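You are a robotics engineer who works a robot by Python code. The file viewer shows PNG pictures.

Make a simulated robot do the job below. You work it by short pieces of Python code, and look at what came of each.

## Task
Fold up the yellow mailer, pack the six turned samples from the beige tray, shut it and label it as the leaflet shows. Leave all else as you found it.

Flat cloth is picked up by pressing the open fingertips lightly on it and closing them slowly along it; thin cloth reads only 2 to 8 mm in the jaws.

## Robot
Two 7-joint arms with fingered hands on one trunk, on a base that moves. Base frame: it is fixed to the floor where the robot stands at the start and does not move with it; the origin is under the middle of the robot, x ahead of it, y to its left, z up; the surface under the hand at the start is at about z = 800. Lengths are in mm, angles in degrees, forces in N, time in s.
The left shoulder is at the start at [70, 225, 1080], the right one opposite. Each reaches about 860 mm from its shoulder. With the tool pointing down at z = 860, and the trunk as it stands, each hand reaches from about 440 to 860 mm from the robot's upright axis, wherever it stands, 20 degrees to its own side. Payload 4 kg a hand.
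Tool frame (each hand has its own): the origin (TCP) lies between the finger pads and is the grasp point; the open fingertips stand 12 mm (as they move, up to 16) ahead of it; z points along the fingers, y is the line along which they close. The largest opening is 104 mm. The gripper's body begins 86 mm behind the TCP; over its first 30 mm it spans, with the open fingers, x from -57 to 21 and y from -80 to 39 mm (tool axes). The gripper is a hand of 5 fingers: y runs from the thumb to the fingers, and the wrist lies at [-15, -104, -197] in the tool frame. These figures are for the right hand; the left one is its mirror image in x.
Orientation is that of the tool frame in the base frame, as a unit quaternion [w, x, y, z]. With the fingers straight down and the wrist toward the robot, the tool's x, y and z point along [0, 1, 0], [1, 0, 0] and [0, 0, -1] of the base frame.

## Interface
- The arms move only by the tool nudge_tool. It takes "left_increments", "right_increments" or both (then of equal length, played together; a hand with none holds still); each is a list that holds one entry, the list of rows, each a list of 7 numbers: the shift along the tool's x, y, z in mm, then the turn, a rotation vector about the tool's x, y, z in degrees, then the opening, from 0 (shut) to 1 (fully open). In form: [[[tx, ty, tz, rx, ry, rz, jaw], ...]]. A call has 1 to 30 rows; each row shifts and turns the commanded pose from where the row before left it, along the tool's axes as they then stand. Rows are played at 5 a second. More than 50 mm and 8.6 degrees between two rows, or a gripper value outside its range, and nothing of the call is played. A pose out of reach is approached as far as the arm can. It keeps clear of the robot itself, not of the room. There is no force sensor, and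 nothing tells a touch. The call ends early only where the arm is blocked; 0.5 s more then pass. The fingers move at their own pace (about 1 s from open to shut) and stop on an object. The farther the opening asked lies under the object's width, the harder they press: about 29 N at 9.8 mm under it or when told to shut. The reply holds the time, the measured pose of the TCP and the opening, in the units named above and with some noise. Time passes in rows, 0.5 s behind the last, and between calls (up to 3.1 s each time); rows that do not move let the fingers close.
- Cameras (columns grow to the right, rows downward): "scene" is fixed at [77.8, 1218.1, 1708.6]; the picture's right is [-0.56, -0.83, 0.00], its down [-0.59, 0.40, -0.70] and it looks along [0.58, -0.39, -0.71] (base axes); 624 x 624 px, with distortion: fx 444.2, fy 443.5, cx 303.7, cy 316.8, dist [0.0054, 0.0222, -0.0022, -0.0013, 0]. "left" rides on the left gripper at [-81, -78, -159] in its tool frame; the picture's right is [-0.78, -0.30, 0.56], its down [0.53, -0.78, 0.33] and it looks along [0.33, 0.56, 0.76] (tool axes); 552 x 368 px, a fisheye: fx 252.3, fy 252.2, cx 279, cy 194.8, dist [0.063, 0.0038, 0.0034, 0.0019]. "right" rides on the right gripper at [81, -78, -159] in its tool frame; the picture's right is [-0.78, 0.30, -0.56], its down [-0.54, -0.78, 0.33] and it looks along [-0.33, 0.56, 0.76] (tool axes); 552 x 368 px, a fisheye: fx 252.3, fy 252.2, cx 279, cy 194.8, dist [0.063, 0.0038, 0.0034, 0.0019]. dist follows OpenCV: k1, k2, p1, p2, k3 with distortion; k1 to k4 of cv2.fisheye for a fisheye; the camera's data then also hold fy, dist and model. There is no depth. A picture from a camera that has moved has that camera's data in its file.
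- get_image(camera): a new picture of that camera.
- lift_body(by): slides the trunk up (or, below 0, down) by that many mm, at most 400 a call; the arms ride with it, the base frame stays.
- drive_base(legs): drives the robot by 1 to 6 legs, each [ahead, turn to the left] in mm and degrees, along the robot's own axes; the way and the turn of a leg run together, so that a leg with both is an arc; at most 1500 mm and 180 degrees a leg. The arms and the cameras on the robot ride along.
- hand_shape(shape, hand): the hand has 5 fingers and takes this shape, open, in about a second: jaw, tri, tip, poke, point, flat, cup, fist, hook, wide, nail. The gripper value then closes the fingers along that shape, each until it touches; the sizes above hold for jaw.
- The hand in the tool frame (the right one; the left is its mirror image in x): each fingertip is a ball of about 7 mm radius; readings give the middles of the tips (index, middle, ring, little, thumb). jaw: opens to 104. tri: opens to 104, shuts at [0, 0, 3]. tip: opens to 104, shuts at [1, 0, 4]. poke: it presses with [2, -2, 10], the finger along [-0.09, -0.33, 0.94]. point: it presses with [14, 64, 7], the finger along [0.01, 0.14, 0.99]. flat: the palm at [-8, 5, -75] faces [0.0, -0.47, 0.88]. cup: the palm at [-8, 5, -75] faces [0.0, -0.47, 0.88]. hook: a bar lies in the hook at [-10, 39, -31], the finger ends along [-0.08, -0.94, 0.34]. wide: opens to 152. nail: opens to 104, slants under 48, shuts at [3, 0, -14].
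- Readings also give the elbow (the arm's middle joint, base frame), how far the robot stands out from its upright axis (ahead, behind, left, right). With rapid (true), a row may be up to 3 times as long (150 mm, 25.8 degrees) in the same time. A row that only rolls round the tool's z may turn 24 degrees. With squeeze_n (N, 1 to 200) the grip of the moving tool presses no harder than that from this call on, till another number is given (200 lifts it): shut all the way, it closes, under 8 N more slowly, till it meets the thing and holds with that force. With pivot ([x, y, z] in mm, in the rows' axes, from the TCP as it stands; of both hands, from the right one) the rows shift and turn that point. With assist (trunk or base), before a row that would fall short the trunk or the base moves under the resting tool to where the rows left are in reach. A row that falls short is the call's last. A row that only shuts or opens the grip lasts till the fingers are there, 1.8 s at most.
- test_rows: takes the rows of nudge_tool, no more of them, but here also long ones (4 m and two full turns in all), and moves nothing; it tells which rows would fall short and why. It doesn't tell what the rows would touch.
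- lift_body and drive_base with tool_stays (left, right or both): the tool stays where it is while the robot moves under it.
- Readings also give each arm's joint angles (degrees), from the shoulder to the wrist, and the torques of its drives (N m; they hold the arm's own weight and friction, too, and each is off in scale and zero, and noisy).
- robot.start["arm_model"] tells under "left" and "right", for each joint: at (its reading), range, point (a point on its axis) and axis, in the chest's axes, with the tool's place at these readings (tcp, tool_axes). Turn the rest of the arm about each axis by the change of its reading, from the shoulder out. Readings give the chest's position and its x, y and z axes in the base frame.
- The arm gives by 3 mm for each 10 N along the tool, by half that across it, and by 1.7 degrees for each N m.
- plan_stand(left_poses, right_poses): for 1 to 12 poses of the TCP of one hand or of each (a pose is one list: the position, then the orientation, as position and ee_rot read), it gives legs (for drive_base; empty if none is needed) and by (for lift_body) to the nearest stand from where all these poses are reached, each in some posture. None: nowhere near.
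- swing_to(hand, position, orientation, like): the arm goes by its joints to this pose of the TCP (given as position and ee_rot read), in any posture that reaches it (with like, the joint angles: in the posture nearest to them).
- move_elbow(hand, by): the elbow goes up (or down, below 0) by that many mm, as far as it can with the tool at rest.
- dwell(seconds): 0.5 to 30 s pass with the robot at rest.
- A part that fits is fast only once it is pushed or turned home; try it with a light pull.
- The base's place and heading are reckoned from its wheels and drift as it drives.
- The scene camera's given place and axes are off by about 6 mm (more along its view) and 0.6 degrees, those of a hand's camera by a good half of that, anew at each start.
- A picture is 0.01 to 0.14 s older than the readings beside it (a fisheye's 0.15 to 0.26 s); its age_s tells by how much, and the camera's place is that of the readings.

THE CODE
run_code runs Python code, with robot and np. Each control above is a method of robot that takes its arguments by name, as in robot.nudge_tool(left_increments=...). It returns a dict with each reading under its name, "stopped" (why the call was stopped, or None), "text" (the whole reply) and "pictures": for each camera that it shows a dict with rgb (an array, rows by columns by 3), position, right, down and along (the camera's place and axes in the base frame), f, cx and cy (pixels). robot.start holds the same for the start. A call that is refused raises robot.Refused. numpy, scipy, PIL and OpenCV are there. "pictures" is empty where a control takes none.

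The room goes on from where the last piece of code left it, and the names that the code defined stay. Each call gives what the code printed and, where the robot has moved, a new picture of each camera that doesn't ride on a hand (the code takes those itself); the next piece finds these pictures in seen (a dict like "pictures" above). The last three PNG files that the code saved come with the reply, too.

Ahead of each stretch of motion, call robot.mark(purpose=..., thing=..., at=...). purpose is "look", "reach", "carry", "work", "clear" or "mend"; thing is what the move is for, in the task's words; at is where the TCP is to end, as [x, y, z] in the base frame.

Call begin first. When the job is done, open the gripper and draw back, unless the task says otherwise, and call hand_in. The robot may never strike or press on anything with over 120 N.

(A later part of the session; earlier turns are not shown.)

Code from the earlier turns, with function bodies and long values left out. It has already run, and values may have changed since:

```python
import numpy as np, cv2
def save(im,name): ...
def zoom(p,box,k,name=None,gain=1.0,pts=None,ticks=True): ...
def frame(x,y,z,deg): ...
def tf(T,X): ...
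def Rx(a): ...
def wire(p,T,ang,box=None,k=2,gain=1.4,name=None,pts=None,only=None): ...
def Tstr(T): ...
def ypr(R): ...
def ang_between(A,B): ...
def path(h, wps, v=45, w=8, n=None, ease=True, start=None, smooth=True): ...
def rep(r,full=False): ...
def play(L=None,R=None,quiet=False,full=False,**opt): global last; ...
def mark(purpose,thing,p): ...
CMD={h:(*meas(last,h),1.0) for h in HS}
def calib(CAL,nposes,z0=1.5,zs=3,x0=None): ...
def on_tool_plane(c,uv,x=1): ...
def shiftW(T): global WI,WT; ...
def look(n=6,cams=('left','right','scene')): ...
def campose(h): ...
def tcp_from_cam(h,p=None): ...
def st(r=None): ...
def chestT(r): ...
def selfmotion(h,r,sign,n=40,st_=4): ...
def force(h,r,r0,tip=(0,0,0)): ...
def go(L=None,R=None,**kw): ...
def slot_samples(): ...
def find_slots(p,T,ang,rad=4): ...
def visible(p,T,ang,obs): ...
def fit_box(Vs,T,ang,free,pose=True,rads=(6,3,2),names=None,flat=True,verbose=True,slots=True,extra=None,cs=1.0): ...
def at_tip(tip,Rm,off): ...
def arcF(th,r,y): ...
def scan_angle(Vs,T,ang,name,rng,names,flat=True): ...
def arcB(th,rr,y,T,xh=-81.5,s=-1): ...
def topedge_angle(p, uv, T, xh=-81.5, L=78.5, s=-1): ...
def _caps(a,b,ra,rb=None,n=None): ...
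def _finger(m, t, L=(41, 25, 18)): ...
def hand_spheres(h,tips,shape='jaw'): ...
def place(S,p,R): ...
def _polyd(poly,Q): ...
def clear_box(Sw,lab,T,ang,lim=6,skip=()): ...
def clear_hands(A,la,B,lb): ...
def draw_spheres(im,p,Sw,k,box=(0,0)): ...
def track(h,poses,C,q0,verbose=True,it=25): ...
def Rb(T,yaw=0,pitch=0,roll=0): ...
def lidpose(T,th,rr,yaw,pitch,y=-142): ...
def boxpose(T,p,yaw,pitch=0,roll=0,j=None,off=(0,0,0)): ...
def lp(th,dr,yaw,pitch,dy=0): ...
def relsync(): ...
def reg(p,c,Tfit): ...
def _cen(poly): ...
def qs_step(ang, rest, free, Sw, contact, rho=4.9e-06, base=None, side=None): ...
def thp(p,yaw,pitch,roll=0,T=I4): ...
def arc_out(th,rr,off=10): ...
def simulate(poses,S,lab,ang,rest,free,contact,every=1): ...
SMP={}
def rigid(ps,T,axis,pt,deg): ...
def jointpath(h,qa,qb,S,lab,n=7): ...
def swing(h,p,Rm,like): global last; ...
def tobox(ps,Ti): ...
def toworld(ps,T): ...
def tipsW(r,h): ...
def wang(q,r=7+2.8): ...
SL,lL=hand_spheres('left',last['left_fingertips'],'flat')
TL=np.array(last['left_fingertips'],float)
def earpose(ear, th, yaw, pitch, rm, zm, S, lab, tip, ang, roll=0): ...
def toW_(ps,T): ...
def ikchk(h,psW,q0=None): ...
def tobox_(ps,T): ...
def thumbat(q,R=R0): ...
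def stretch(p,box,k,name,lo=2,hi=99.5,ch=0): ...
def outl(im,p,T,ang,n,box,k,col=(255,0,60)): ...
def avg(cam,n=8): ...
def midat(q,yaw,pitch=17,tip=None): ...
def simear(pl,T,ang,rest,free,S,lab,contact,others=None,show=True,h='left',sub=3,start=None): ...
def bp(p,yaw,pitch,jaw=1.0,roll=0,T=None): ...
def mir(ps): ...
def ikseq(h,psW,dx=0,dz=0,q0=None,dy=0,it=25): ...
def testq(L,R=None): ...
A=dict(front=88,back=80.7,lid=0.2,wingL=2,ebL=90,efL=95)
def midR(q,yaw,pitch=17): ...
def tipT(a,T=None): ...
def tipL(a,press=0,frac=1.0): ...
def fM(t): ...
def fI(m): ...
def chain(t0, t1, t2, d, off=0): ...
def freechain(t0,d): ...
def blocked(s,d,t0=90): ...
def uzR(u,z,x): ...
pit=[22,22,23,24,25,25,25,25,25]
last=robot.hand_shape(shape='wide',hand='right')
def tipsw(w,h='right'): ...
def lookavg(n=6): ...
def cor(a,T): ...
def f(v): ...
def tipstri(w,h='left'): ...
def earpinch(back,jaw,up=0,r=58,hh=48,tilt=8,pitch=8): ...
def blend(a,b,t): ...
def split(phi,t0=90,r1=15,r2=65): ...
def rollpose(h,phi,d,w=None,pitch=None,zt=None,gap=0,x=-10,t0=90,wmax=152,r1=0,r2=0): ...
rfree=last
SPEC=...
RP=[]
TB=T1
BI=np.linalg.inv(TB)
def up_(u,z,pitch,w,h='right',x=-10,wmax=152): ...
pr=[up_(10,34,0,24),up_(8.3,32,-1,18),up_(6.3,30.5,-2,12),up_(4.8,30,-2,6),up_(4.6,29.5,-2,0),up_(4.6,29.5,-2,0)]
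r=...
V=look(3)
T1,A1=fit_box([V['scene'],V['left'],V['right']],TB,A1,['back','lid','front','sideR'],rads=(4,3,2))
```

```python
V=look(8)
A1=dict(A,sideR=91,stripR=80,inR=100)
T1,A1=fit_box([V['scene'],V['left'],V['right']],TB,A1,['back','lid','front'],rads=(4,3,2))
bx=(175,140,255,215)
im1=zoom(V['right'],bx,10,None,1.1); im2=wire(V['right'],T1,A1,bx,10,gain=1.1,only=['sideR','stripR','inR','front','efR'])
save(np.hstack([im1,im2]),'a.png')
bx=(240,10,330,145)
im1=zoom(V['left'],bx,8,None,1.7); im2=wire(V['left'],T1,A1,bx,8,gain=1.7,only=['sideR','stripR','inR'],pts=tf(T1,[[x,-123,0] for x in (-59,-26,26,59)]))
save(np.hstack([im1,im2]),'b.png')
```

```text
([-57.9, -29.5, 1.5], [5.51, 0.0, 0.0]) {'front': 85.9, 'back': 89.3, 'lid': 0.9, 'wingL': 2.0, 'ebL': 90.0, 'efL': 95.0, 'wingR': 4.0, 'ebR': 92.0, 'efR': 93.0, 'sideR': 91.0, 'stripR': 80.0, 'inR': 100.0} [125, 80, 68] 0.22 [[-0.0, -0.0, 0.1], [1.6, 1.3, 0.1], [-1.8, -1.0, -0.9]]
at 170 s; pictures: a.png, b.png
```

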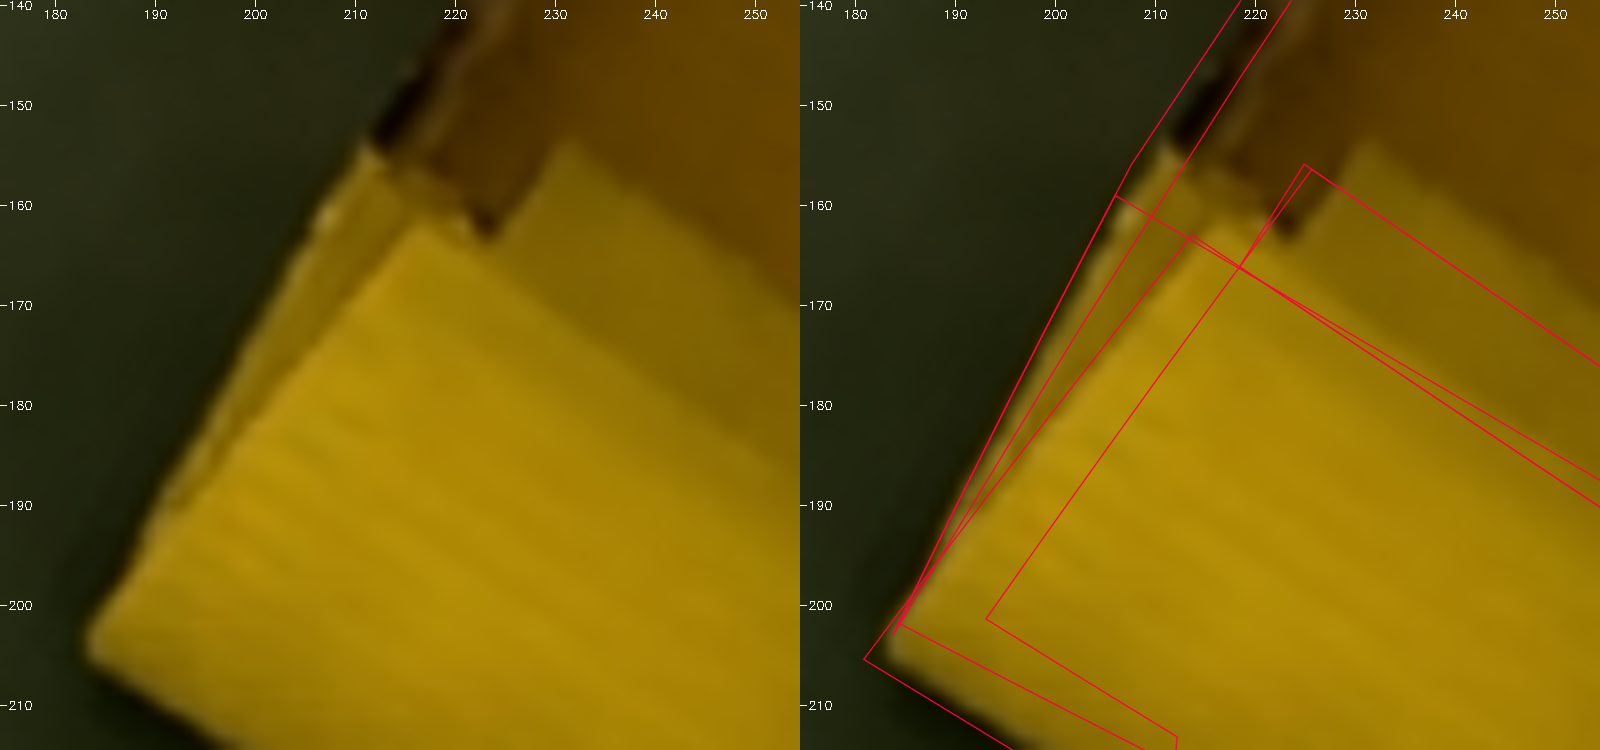

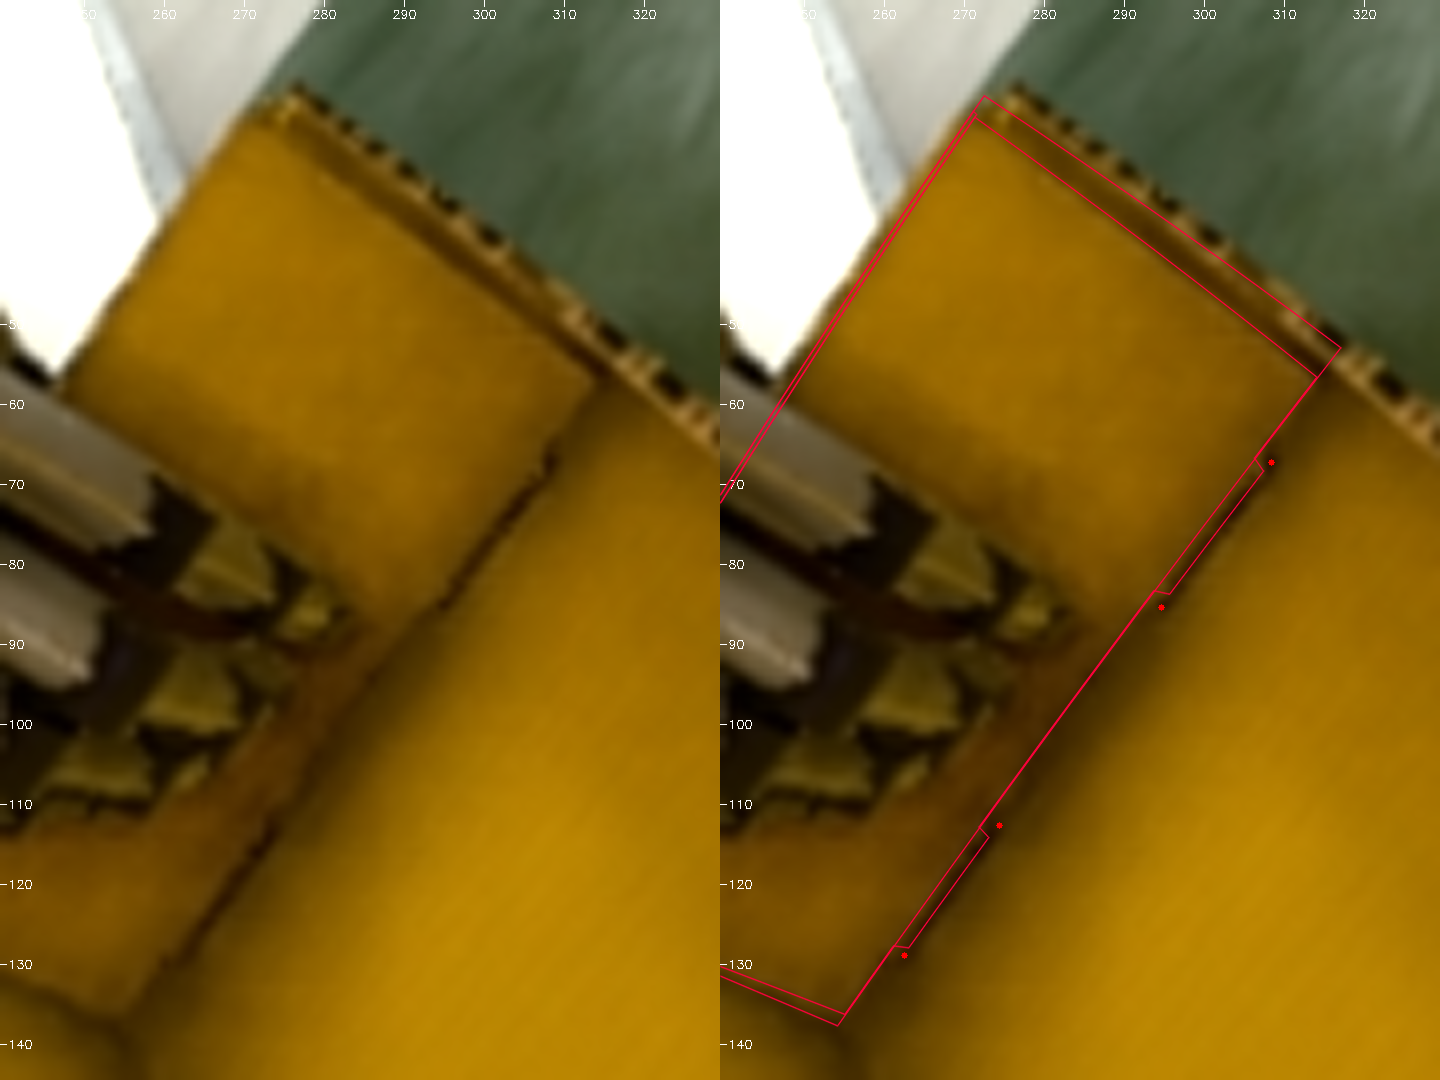

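```python
TB=T1; BI=np.linalg.inv(TB); A.update(front=86,back=89,lid=1,sideR=91,stripR=85,inR=95)
c=CMD['right']; HOLDR=(c[0].copy(),c[1],0.0)
pr=[(c[0]+[0,0,-3],c[1],0.0),(c[0]+[0,0,-6],c[1],0.0)]
c=CMD['left']
pl=[(c[0],c[1],0.0),(c[0],c[1],0.2),(c[0]+[0,0,2],c[1],0.4)]
pl+=path('left',[(c[0]-c[1][:,2]*36,c[1],0.5),bp((-2,200,104),-86,14,0.8,roll=6)],v=28,start=pl[-1])
S_,l_=hand_spheres('left',tipstri(44),'tri')
for p in pl[2:]: print(np.round(tf(BI,p[0])),clear_box(place(S_,p[0],p[1]),l_,TB,dict(A,ebL=96),lim=10))
if testq(pl,pr):
    mark('reach','yellow mailer: left side wall',tf(TB,[-81,403,-46]))
    r=play(pl,pr,full=True); print(force('right',r,rfree,np.array([0,0.,3])))
    last=robot.hand_shape(shape='flat',hand='left'); CMD['left']=(CMD['left'][0],CMD['left'][1],1.0); rep(last)
V=look(4)
T1,A1=fit_box([V['scene'],V['left'],V['right']],TB,A,['back','lid','front'],rads=(4,3,2))
bx=(175,140,255,215)
im1=zoom(V['right'],bx,10,'a.png',1.1)
wire(V['left'],T1,A1,name='c.png');
```

```text
[ 25. 119.  54.] {}
[ 23. 120.  63.] {}
[ 18. 122.  80.] {}
[ 11. 128.  91.] {}
[  6. 143.  98.] {}
[  2. 167. 102.] {}
[ -1. 189. 104.] {}
[ -2. 200. 104.] {}
OK
t=172.1 stopped=None
 l p=[-80.2 168.2 107.6] dev=[-1.  -1.2  2.1] ypr=[-80.5  14.    6. ] dang=0.1 w=84.2 el=[-315.  536.  341.] q=[ 101.   77. -114.  126.  120.  -35.  -54.]
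    tips [[-9.8, 49.3, 4.8], [9.2, 48.0, 4.4], [26.0, -6.8, -55.8], [36.0, -8.1, -62.6], [-0.3, -49.2, 3.2]] tq [9.39, -1.54, 6.73, 1.38, 0.48, 0.77, 0.09]
 r p=[ -54.9 -157.    31.4] dev=[0.8 0.2 6.4] ypr=[95.9 -1.9 -0.2] dang=0.4 w=12.6 el=[-256. -457.  161.] q=[ 42.  46. -46. 109.  88. -81. -48.]
    tips [[7.9, 12.6, 3.5], [-11.6, 12.8, 1.7], [-28.7, 13.0, -1.4], [-42.1, 12.8, -12.5], [0.5, -4.9, 0.5]] tq [4.87, 6.3, 3.11, 0.84, -0.2, -0.09, 0.08]
[-0.8 -2.2 10.9]
t=173.0 stopped=None
 l p=[-80.5 169.3 107.4] dev=[-1.4 -0.1  1.9] ypr=[-80.5  14.    6. ] dang=0.1 w=0.1 el=[-311.  539.  340.] q=[ 101.   77. -114.  126.  120.  -34.  -54.]
 r p=[ -54.9 -156.9   31.3] dev=[0.8 0.3 6.3] ypr=[95.9 -1.9 -0.2] dang=0.4 w=12.6 el=[-256. -457.  161.] q=[ 42.  46. -46. 109.  88. -81. -48.]
([-57.9, -29.4, 1.5], [5.21, 0.0, 0.0]) {'front': 85.3, 'back': 89.3, 'lid': 1.1, 'wingL': 2.0, 'ebL': 90.0, 'efL': 95.0, 'wingR': 4.0, 'ebR': 92.0, 'efR': 93.0, 'sideR': 91.0, 'stripR': 85.0, 'inR': 95.0} [143, 130, 53] 0.22 [[0.0, 0.0, 0.0], [-1.2, 0.2, -0.4], [-0.3, -0.8, -0.0]]
at 173 s; pictures: scene, a.png, c.png
```

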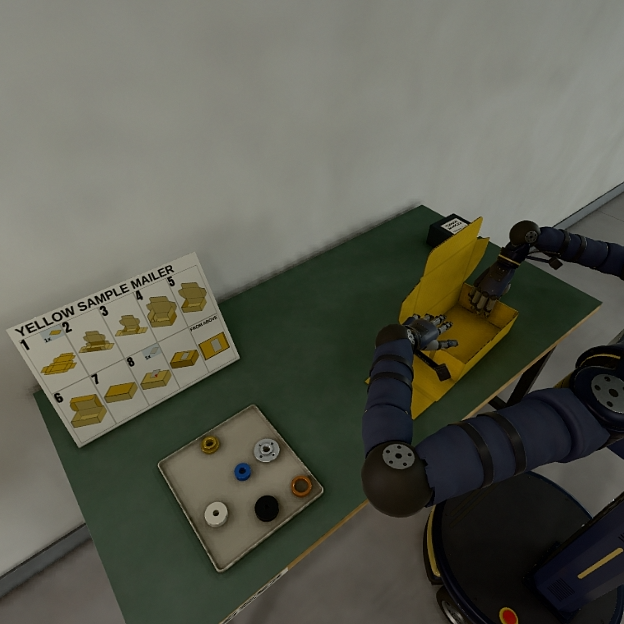

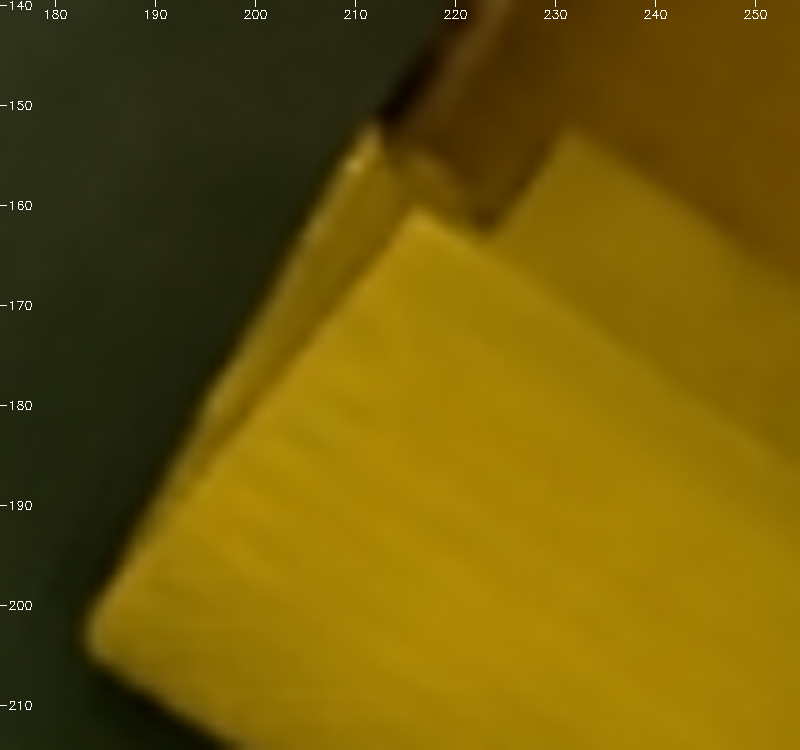

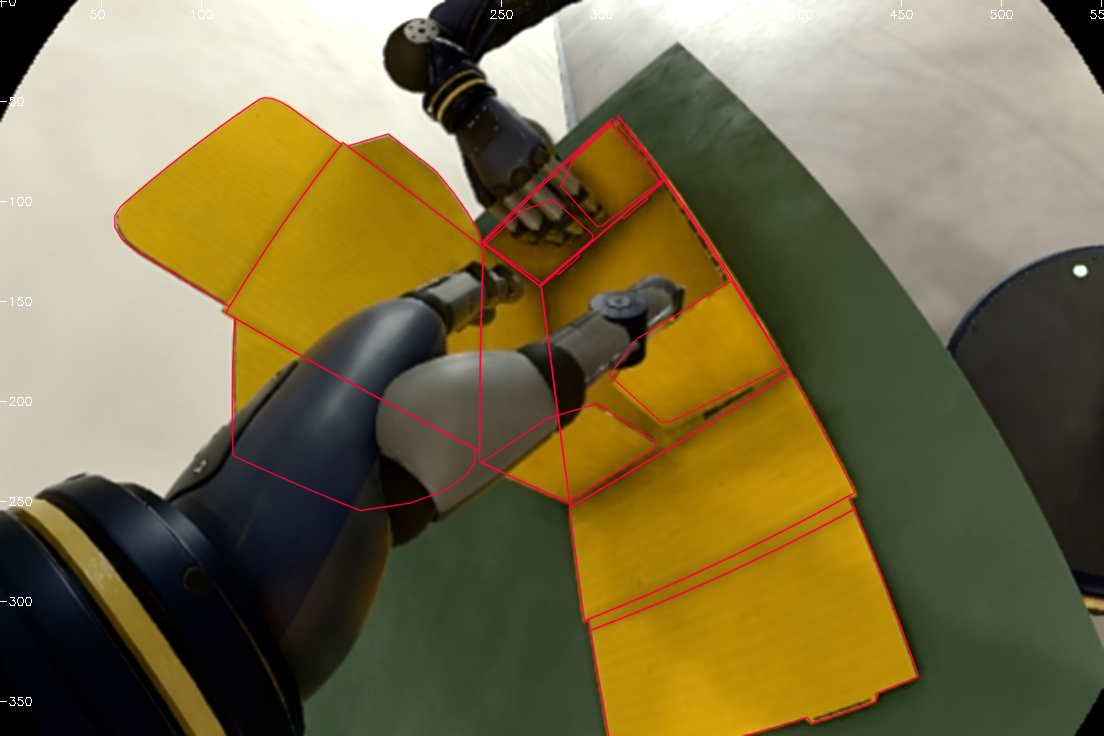

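```python
TB=T1; TB0=T1.copy(); BI=np.linalg.inv(TB); A.update(front=85.4,back=89.2,ebL=92)
HOLDR=CMD['right']
def tipR(a,press=0):
    p=HOLDR[0]+[0,0,6.0*(1-press)]; M=tipT(a,TB0)@np.linalg.inv(TB0)
    return (tf(M,p),M[:3,:3]@HOLDR[1],0.0)
W2=[midat((-35,230,105),-83,18),midat((-50,308,50),-81,21),midat((-54,321,22),-80,22),midat((-54,317,12),-80,22)]
pl=path('left',toW_(W2,TB),v=34,w=6); print(len(pl))
pr=[CMD['right']]*(len(pl)-4)+[tipR(0,0.4),tipR(1,0),tipR(4,0),tipR(8,0),tipR(11.5,0),tipR(13.5,0),tipR(14,0)]
def traycl(Sw):
    d=1e9
    for c in SMP.values() if isinstance(SMP,dict) else SMP:
        c=np.array(c[:3],float); h=np.maximum(np.hypot(*(Sw[:,:2]-c[:2]).T)-28,0); d=min(d,(np.hypot(h,np.maximum(Sw[:,2]-c[2],0))-Sw[:,3]).min())
    dx=np.maximum(np.maximum(-163-Sw[:,0],Sw[:,0]-100),0); dy=np.maximum(np.maximum(528-Sw[:,1],Sw[:,1]-770),0)
    return round(min(d,(np.sqrt(dx**2+dy**2+np.maximum(Sw[:,2]-9,0)**2)-Sw[:,3]).min()))
print(SMP)
for p in pl: print(np.round(tf(BI,p[0]+p[1]@TL[1])),clear_box(place(SL,p[0],p[1]),lL,TB,A,lim=8),traycl(place(SL,p[0],p[1])))
print(*ikseq('left',pl),*ikseq('right',pr)); ok=testq(pl,pr)
```

```text
11
{'gold': array([ 72.69076042, 660.85665362,  15.94287438]), 'silver': array([-16.19719637, 569.28417539,  15.12326149]), 'blue': array([-26.69894257, 637.37095927,  16.70890553]), 'copper': array([-128.13715998,  559.00454181,   16.32329012]), 'black': array([-121.61174799,  639.62708756,   19.28924879]), 'c1': array([100.62058459, 528.47300881,   9.36307978]), 'c2': array([-161.00841184,  527.77888485,    6.56727473]), 'c3': array([-162.30206538,  769.54090693,    6.42786497])}
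[  6. 113. 148.] {} 277
[ -3. 134. 143.] {} 258
[-14. 162. 134.] {} 232
[-24. 189. 124.] {} 205
[-32. 216. 112.] {} 177
[-38. 242.  99.] {} 149
[-43. 270.  84.] {} 120
[-47. 295.  65.] {} 90
[-51. 313.  43.] {} 62
[-54. 321.  22.] {} 38
[-54. 317.  12.] {'middle-table': 8, 'index-table': 5} 30
[90 48 35 17  1 62 45] 20.3 [  63   94 -110  100  163  -51 -127] [-417.  552.  327.] [106  69  78  35  56  35 123] 0.0 [ 64  46 -69  96 108 -80 -47] [-203. -456.  230.]
OK
at 173 s; pictures: scene
```

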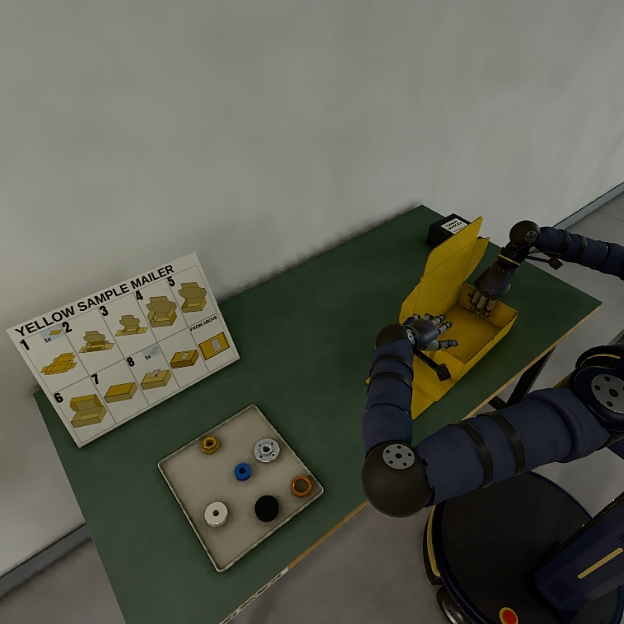

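```python
r=play(pl,pr,full=True)
V=look(2)
T1,A1=fit_box6([V['scene'],V['left'],V['right']],tipT(14,TB0),A,['back','lid','front'],rads=(8,4,2))
wire(V['scene'],T1,A1,(330,180,600,430),3,name='a.png')
wire(V['left'],T1,A1,name='c.png');
for y in (317,290,275,262):
    w=toW_([midat((-54,y,12),-80,22)],TB)[0]; print(y,clear_box(place(SL,w[0],w[1]),lL,T1,A1,lim=10))
```

```text
t=177.0 stopped=None
 l p=[-174.4  365.6  -43.2] dev=[ 1.  -0.3  1.3] ypr=[-74.8  21.9   0.1] dang=0.2 w=0.1 el=[-433.  551.  307.] q=[  92.   98. -134.  102.  158.  -53. -121.]
    tips [[-11.1, 93.3, -21.0], [10.5, 105.1, -19.1], [32.2, 96.2, -23.9], [55.1, 74.7, -36.4], [-40.6, 57.5, -47.4]] tq [3.81, 0.14, 5.34, 1.97, 0.77, -0.62, 0.09]
 r p=[ -45.5 -157.1   51.3] dev=[ 0.1 -0.8 -0.8] ypr=[95.7 -2.2 13.8] dang=0.4 w=12.1 el=[-210. -433.  165.] q=[ 50.  40. -48.  97.  97. -93. -44.]
    tips [[5.2, 14.3, 3.0], [-9.7, 13.2, 2.1], [-26.6, 11.3, -0.8], [-41.4, 10.8, -13.4], [0.6, -4.9, 1.0]] tq [8.94, 4.87, 6.83, 1.71, 0.5, 0.2, 0.06]
([-43.3, -30.6, 17.5], [1.19, 10.87, -0.04]) {'front': 84.2, 'back': 89.7, 'lid': 0.0, 'wingL': 2.0, 'ebL': 92.0, 'efL': 95.0, 'wingR': 4.0, 'ebR': 92.0, 'efR': 93.0, 'sideR': 91.0, 'stripR': 85.0, 'inR': 95.0} [165, 122, 51] 0.2 [[0.0, 0.0, 0.0], [-0.2, 1.6, -1.0], [-0.0, 0.9, -1.1]]
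317 {'ring-table': 8, 'middle-table': 7, 'index-table': 5}
290 {'ring-table': 8, 'middle-table': 7, 'index-table': 5}
275 {'ring-inL': 5, 'ring-table': 8, 'middle-table': 7, 'index-table': 5}
262 {'little-inL': 3, 'ring-inL': 0, 'ring-table': 8, 'middle-table': 7, 'index-table': 5}
at 177 s; pictures: scene, a.png, c.png
```

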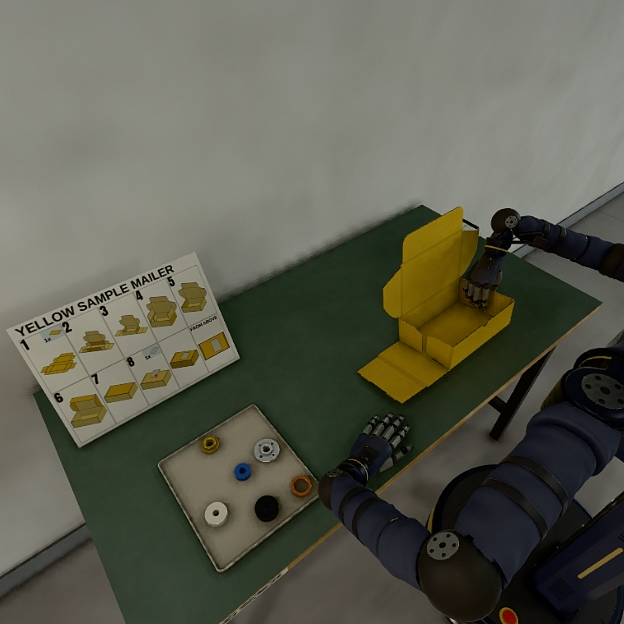

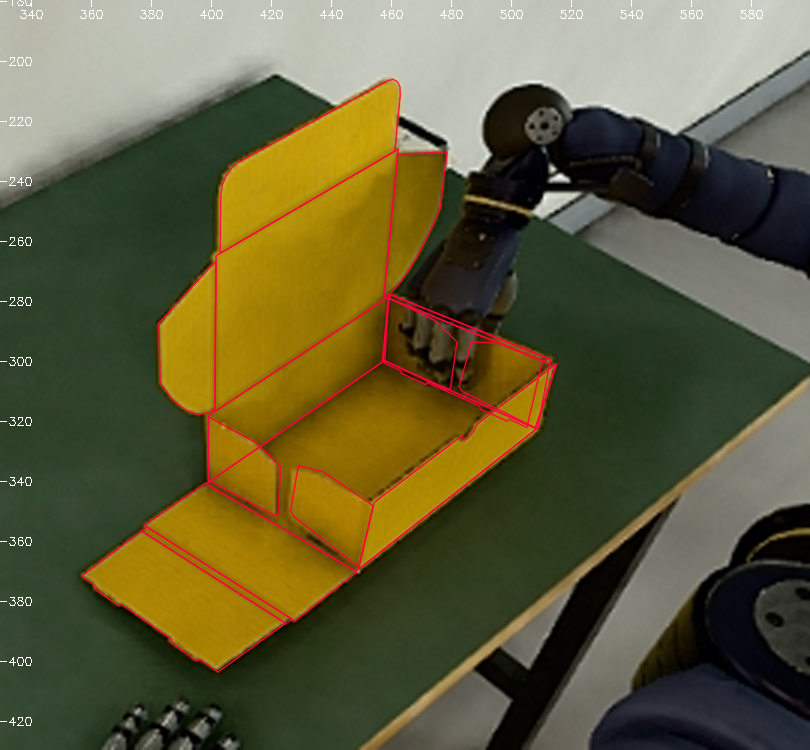

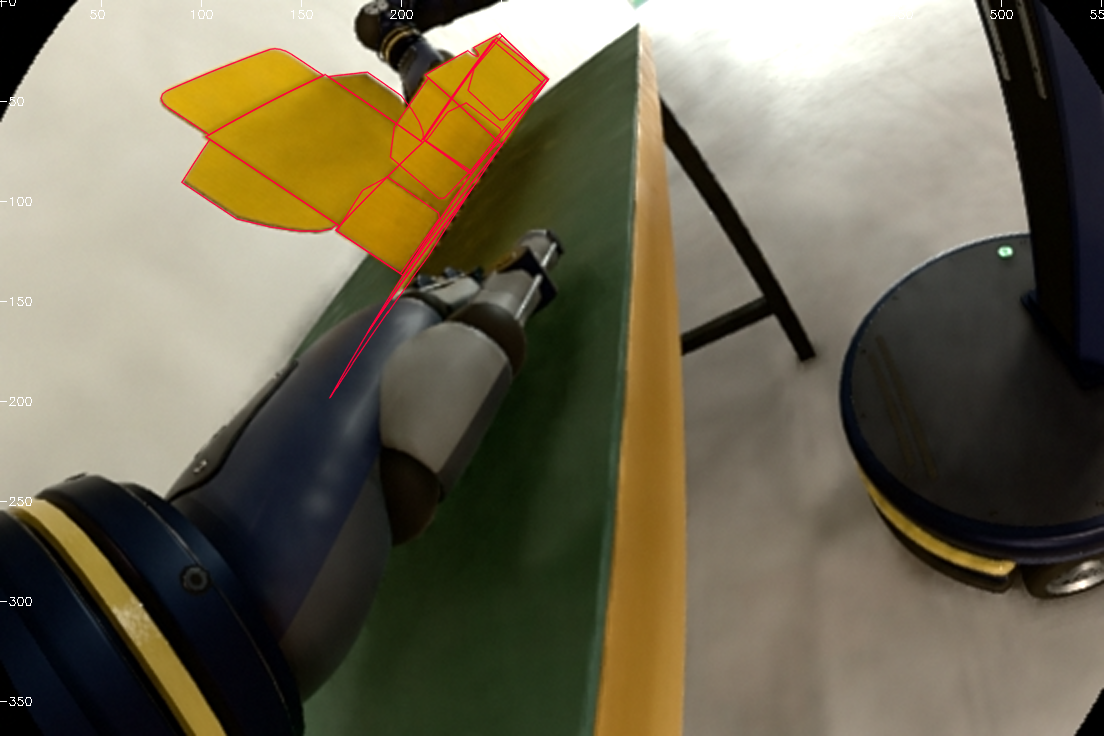

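```python
Tt_=T1.copy(); T2=tipT(-10.87,Tt_); print(Tstr(T2))
TB=frame(T2[0,3],T2[1,3],1.5,1.19); BI=np.linalg.inv(TB); A.update(front=84.4,back=89.5,lid=0.3)
print(np.round(tf(BI,tipsW(last,'left')),1))
ds=[45,45,45,46,48,50,52,55,58]
ST=[freechain(t,d) for t,d in zip((20,32,45,58,70,80,90),ds)]+[blocked(s,d) for s,d in zip((38,46),ds[7:])]
P=[chain(*s_,d,9.8)[2] for s_,d in zip(ST,ds)]
xs=[-45,-28,-14,-6,-4,-4,-4,-4,-4]
Wl=[midat((x,129.5-p[0],p[1]),-y,pt) for p,x,y,pt in zip(P,xs,[80,85,88,90,90,90,90,90,90],pit)]
Wu=[midat((-66,298,10.5),-77,22),midat((-62,278,10.5),-77,22),midat((-58,265,19),-78,22)]
pl=path('left',toW_(Wu+Wl[:1],TB),v=15,w=6,n=11)
for p in pl: print(np.round(tf(BI,p[0]+p[1]@TL[1])),clear_box(place(SL,p[0],p[1]),lL,Tt_,A,lim=7))
pr=[CMD['right']]*5+[tipR(13,0),tipR(10,0),tipR(6.5,0),tipR(3,0),tipR(0.7,0),tipR(0,0.5),tipR(0,1.0)]
ok=testq(pl,pr)
pl2=path('left',toW_(Wl[1:],TB),v=20,w=6,start=pl[-1]); testq(pl+pl2)
```

```text
([-45.1, -30.6, 2.2], [1.19, 0.0, -0.04])
[[-112.8  319.8    9.5]
 [ -89.1  313.7   12.2]
 [ -70.5  328.7   13.4]
 [ -54.2  358.1   17. ]
 [-151.9  354.4   20.6]]
[-85. 313.  12.] {'index-table': 5}
[-76. 309.  11.] {'middle-table': 7, 'index-table': 4}
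[-68. 302.  11.] {'middle-table': 6, 'index-table': 4}
[-65. 294.  11.] {'ring-table': 7, 'middle-table': 6, 'index-table': 4}
[-63. 282.  11.] {'ring-inL': 4, 'middle-inL': 5, 'ring-table': 7, 'middle-table': 6, 'index-table': 4}
[-61. 272.  13.] {'ring-inL': -2, 'middle-inL': 0, 'index-table': 6}
[-57. 264.  20.] {'ring-inL': -7, 'middle-inL': -8, 'index-inL': 5}
[-54. 259.  28.] {'ring-inL': -1, 'middle-inL': -6, 'index-inL': -2}
[-50. 254.  37.] {'middle-inL': 4, 'index-inL': -3}
[-47. 252.  45.] {'index-inL': 5}
[-45. 252.  49.] {}
OK
OK
at 177 s; pictures: scene
```

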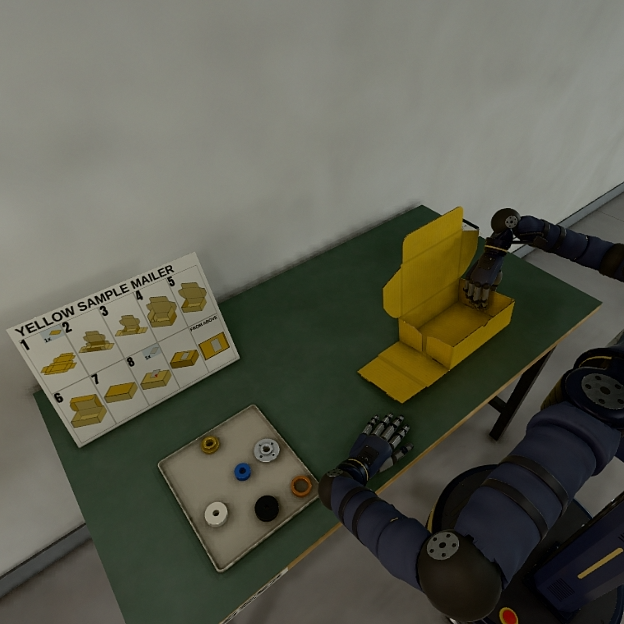

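```python
pl=path('left',toW_(Wu+Wl[:1],TB),v=15,w=6,n=12)
pr=[CMD['right']]*6+[tipR(12.5,0),tipR(9,0),tipR(5,0),tipR(1.5,0),tipR(0,0.5),tipR(0,1.0)]
if testq(pl,pr):
    mark('work','yellow mailer: left side wall',toW_(Wl,TB)[-1][0])
    r=play(pl,pr,full=True)
V=look(2)
A1=dict(A,sideL=20,stripL=6,inL=6)
T1,A1=fit_box([V['scene'],V['left'],V['right']],TB,A1,['back','lid','front','sideL','stripL'],rads=(8,4,2))
wire(V['scene'],T1,A1,(330,180,600,430),3,name='a.png')
wire(V['right'],T1,A1,name='b.png'); print(force('right',r,rfree,np.array([0,0.,3])))
```

```text
OK
t=179.9 stopped=None
 l p=[-124.9  307.7   -7.6] dev=[-0.6  0.9  0.4] ypr=[-78.5  21.8   0. ] dang=0.4 w=0.1 el=[-389.  556.  311.] q=[  94.   90. -129.  106.  155.  -48. -109.]
    tips [[-11.1, 93.3, -21.0], [11.6, 105.8, -19.8], [32.2, 96.2, -23.9], [55.1, 74.7, -36.4], [-40.6, 57.5, -47.4]] tq [6.61, -0.85, 5.99, 2.37, 0.98, -0.44, 0.06]
 r p=[ -54.6 -157.9   30.2] dev=[ 1.1 -0.6  5.2] ypr=[95.4 -1.7 -0.6] dang=0.7 w=11.4 el=[-254. -460.  160.] q=[ 43.  46. -45. 110.  89. -81. -48.]
    tips [[4.0, 12.3, 3.4], [-10.2, 11.4, 1.8], [-25.9, 10.2, -2.2], [-41.4, 10.8, -13.4], [1.5, -5.8, 1.7]] tq [4.22, 7.01, 2.38, 0.79, -0.22, -0.32, 0.0]
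([-46.3, -44.9, 1.5], [-0.42, 0.0, 0.0]) {'front': 92.3, 'back': 86.9, 'lid': 5.4, 'wingL': 2.0, 'ebL': 92.0, 'efL': 95.0, 'wingR': 4.0, 'ebR': 92.0, 'efR': 93.0, 'sideR': 91.0, 'stripR': 85.0, 'inR': 95.0, 'sideL': 32.2, 'stripL': -13.8, 'inL': 6.0} [84, 54, 27] 0.29 [[-0.0, 0.0, 0.0], [1.1, 0.4, 0.6], [-0.4, 0.8, 0.7]]
[-0.3 -1.9 12.5]
at 180 s; pictures: scene, a.png, b.png
```

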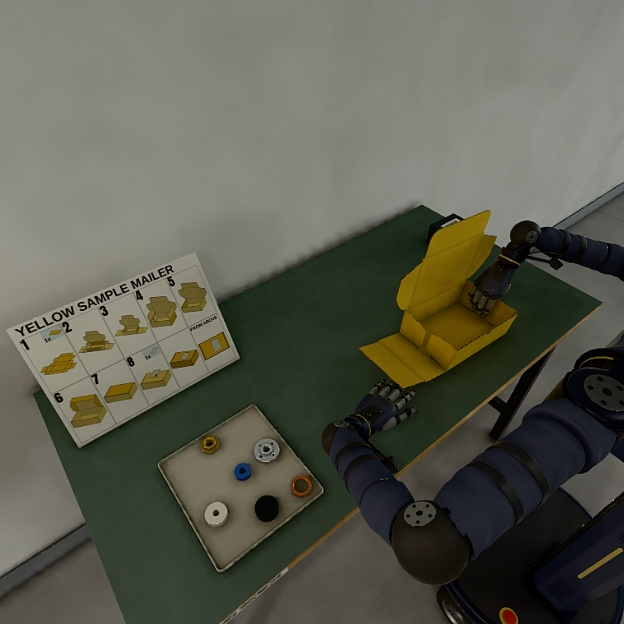

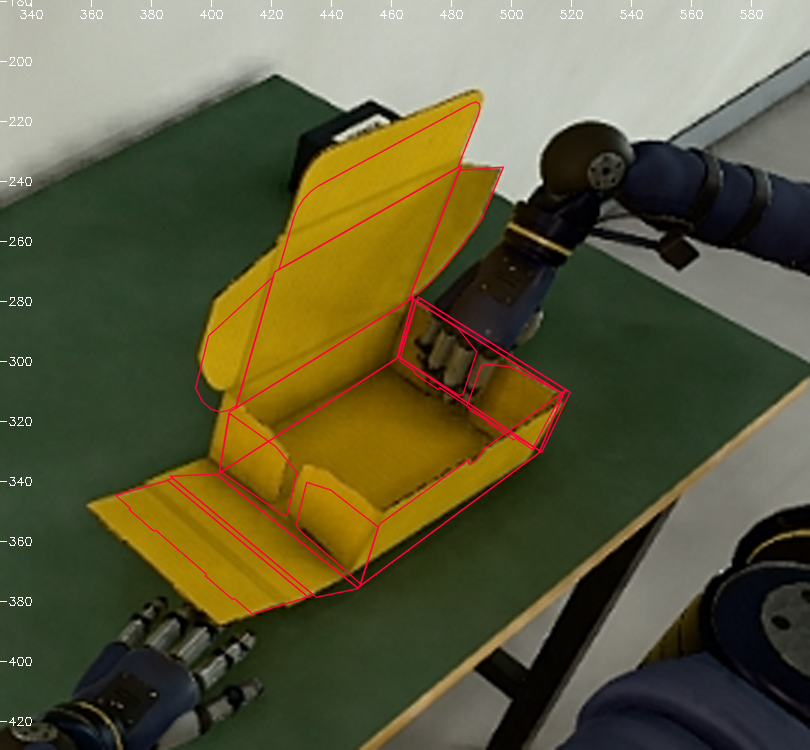

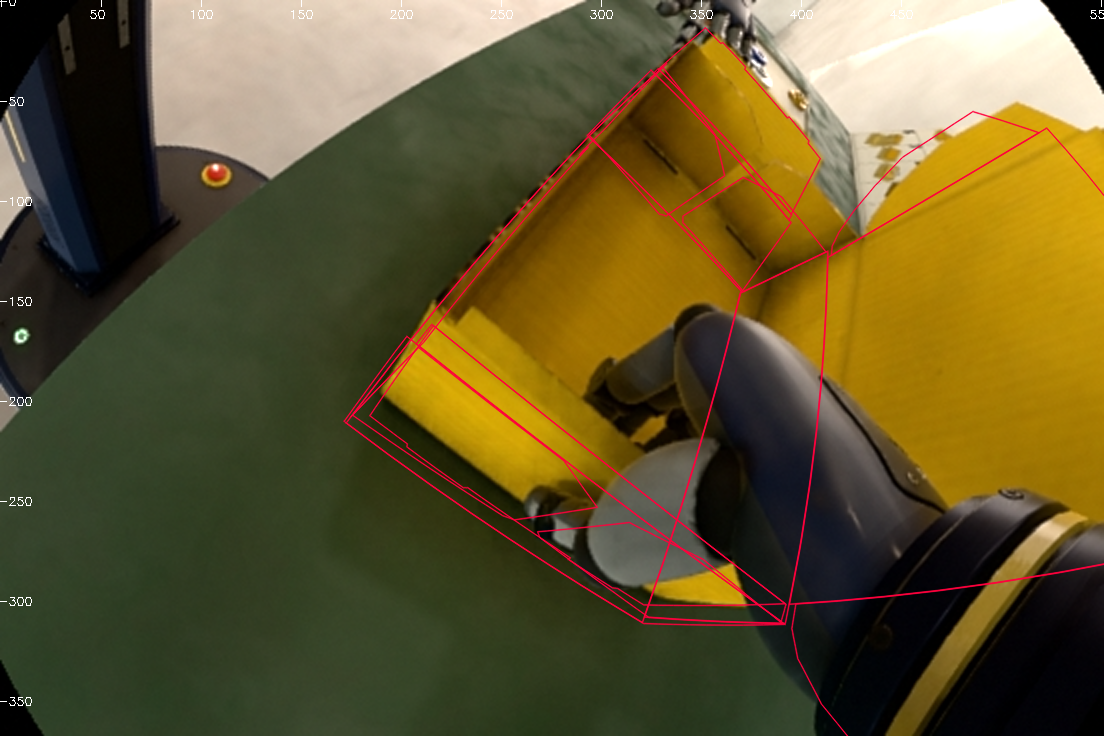

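```python
def rollT(T,a):
    M=np.eye(4); M[:3,:3]=Rx(a); h=np.array([0,-129.5,-1.5]); M[:3,3]=h-M[:3,:3]@h; return T@M
best=None
for a0 in (4,6):
    A1=dict(A,sideL=6,stripL=2,inL=2)
    T1,A1=fit_box6([V['scene'],V['left'],V['right']],rollT(TB,a0),A1,['back','lid','front','sideL','stripL'],rads=(10,6,4,2))
wire(V['scene'],T1,A1,(330,180,600,430),3,name='a.png')
wire(V['right'],T1,A1,name='b.png');
```

```text
([-39.6, -29.6, 13.5], [-0.93, -0.59, 5.64]) {'front': 84.9, 'back': 90.5, 'lid': -0.8, 'wingL': 2.0, 'ebL': 92.0, 'efL': 95.0, 'wingR': 4.0, 'ebR': 92.0, 'efR': 93.0, 'sideR': 91.0, 'stripR': 85.0, 'inR': 95.0, 'sideL': 7.7, 'stripL': 6.1, 'inL': 2.0} [171, 115, 89] 0.22 [[-0.1, -0.0, 0.1], [-0.5, 0.9, -1.3], [-3.0, -0.4, -2.3]]
([-39.3, -29.6, 13.5], [-0.93, -0.58, 5.64]) {'front': 84.6, 'back': 90.7, 'lid': -1.1, 'wingL': 2.0, 'ebL': 92.0, 'efL': 95.0, 'wingR': 4.0, 'ebR': 92.0, 'efR': 93.0, 'sideR': 91.0, 'stripR': 85.0, 'inR': 95.0, 'sideL': 7.3, 'stripL': 7.0, 'inL': 2.0} [170, 115, 87] 0.23 [[-0.1, -0.0, 0.1], [-0.5, 0.9, -1.3], [-3.0, -0.4, -2.3]]
at 180 s; pictures: a.png, b.png
```

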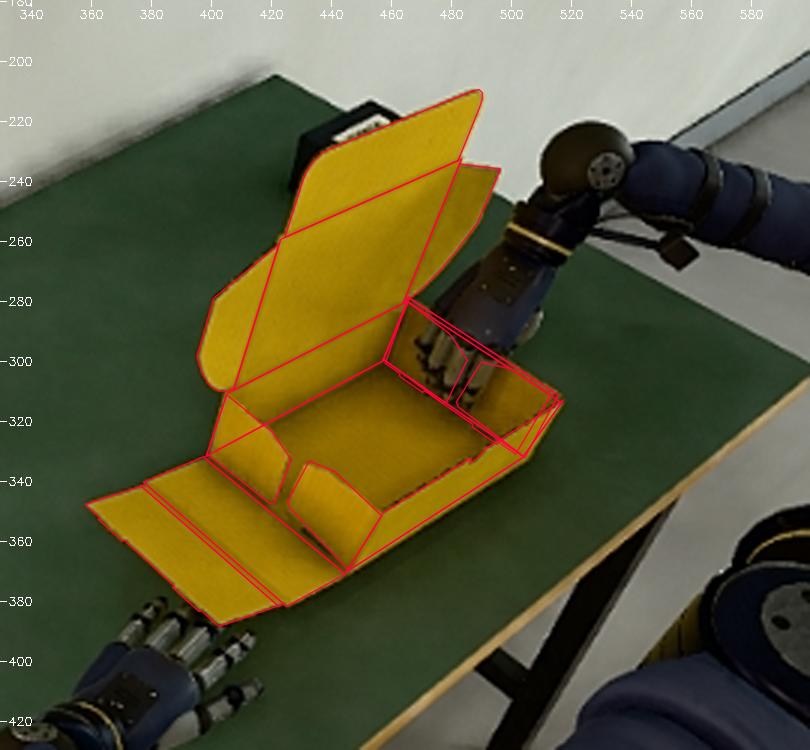

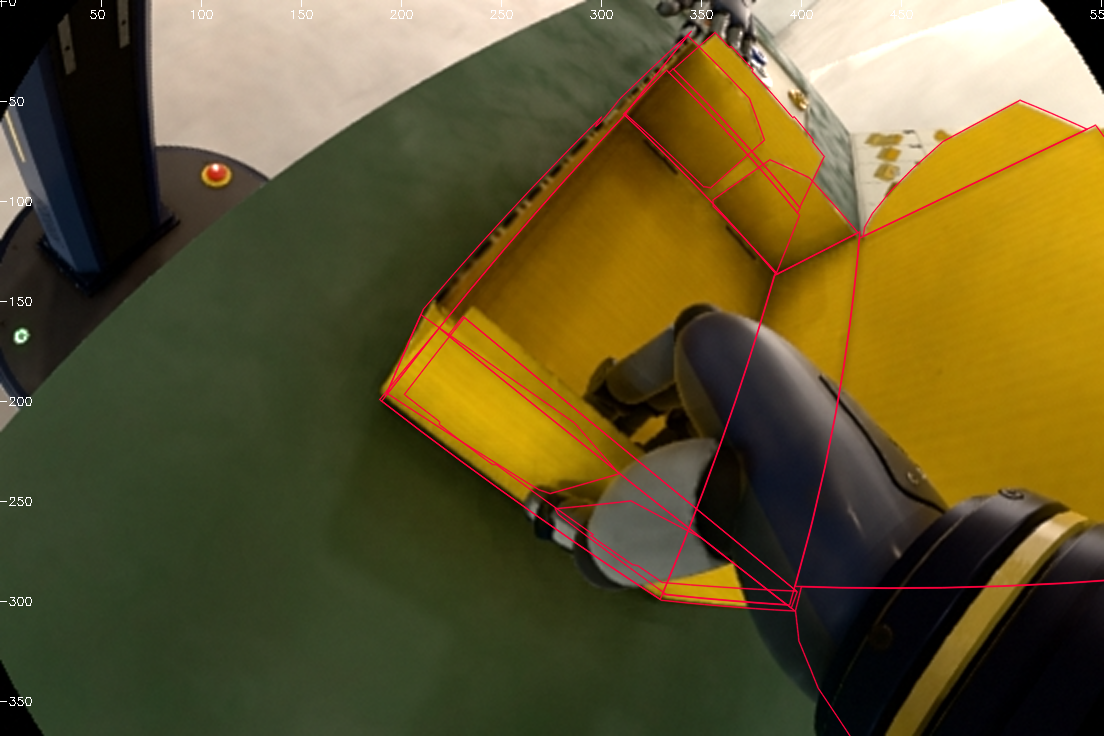

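```python
Tf=rollT(T1,-5.64); print(Tstr(Tf)); TB=frame(Tf[0,3],Tf[1,3],1.5,-0.93); BI=np.linalg.inv(TB)
print(np.round(tobox_(CMD['right'],TB)[0]+[0,129.5,0],1),ypr(tobox_(CMD['right'],TB)[1]))
pr=[bp((-12,-129.5+u,z),yw,pt,w/152) for u,z,yw,pt,w in [(1,28,96,-2,18),(3,29,95,-2,44),(7,28,93.5,-2,70),(12,25,92,-3,92),(14.5,19,91,-3,98),(15,12,90.5,-3,98),(15,6.5,90,-3,98),(15,4,90,-3,98)]]
if testq(None,pr):
    mark('mend','yellow mailer: floor (hold it down)',pr[-1][0])
    r=play(None,pr,full=True); print(force('right',r,rfree,np.array([-10,55.,3])))
V=look(4)
A1=dict(A,sideL=20,stripL=6,inL=6)
T1,A1=fit_box([V['scene'],V['left'],V['right']],TB,A1,['back','lid','front','sideL','stripL'],rads=(8,4,2))
print(np.round(tf(np.linalg.inv(T1),tipsW(last,'right'))+[0,129.5,0],1)); print(np.round(tf(np.linalg.inv(T1),tipsW(last,'left')),1))
zoom(V['scene'],(420,250,540,370),8,name='a.png',gain=1.7)
wire(V['right'],T1,A1,name='b.png'); wire(V['scene'],T1,A1,(330,180,600,430),3,name='c.png');
```

```text
([-39.1, -28.8, 0.8], [-0.93, -0.58, -0.0])
[-14.5   0.8  23.5] [96.4 -2.  -0. ]
OK
t=182.0 stopped=None
 l p=[-126.6  308.8   -7.1] dev=[-2.3  2.   0.9] ypr=[-78.5  21.9  -0.1] dang=0.4 w=0.1 el=[-389.  556.  311.] q=[  94.   90. -130.  106.  155.  -48. -109.]
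    tips [[-11.1, 93.3, -21.0], [11.3, 106.2, -19.4], [32.2, 96.2, -23.9], [55.1, 74.7, -36.4], [-40.6, 57.5, -47.4]] tq [6.86, -1.37, 6.35, 2.76, 1.01, -0.63, 0.09]
 r p=[ -51.  -141.3   14.5] dev=[1.9 1.8 9. ] ypr=[89.2 -1.1 -0.8] dang=2.1 w=96.5 el=[-258. -455.  151.] q=[ 40.  45. -46. 111.  83. -76. -42.]
    tips [[6.1, 55.4, 4.1], [-10.7, 56.4, 2.6], [-28.8, 56.5, 1.0], [-42.8, 55.1, -18.8], [0.7, -56.4, 2.2]] tq [2.64, 7.49, 0.83, 0.04, -0.82, -0.82, 0.01]
[-1.8 -4.8 16.9]
([-37.8, -30.3, 1.5], [-0.45, 0.0, 0.0]) {'front': 83.3, 'back': 88.7, 'lid': -0.8, 'wingL': 2.0, 'ebL': 92.0, 'efL': 95.0, 'wingR': 4.0, 'ebR': 92.0, 'efR': 93.0, 'sideR': 91.0, 'stripR': 85.0, 'inR': 95.0, 'sideL': 20.7, 'stripL': 6.4, 'inL': 6.0} [157, 103, 76] 0.22 [[-0.1, -0.0, 0.1], [-1.8, 0.4, -1.4], [-3.2, -0.2, -2.6]]
[[-18.   73.8   7.8]
 [ -1.3  74.7   9.5]
 [ 16.8  74.7  11.3]
 [ 30.5  73.6  31.4]
 [-13.4 -38.   11.8]]
[[ -85.8  259.1   45.6]
 [ -61.3  251.5   48.9]
 [ -43.1  266.5   49.3]
 [ -25.8  295.4   52.9]
 [-123.6  295.1   56.9]]
at 182 s; pictures: scene, a.png, b.png, c.png
```

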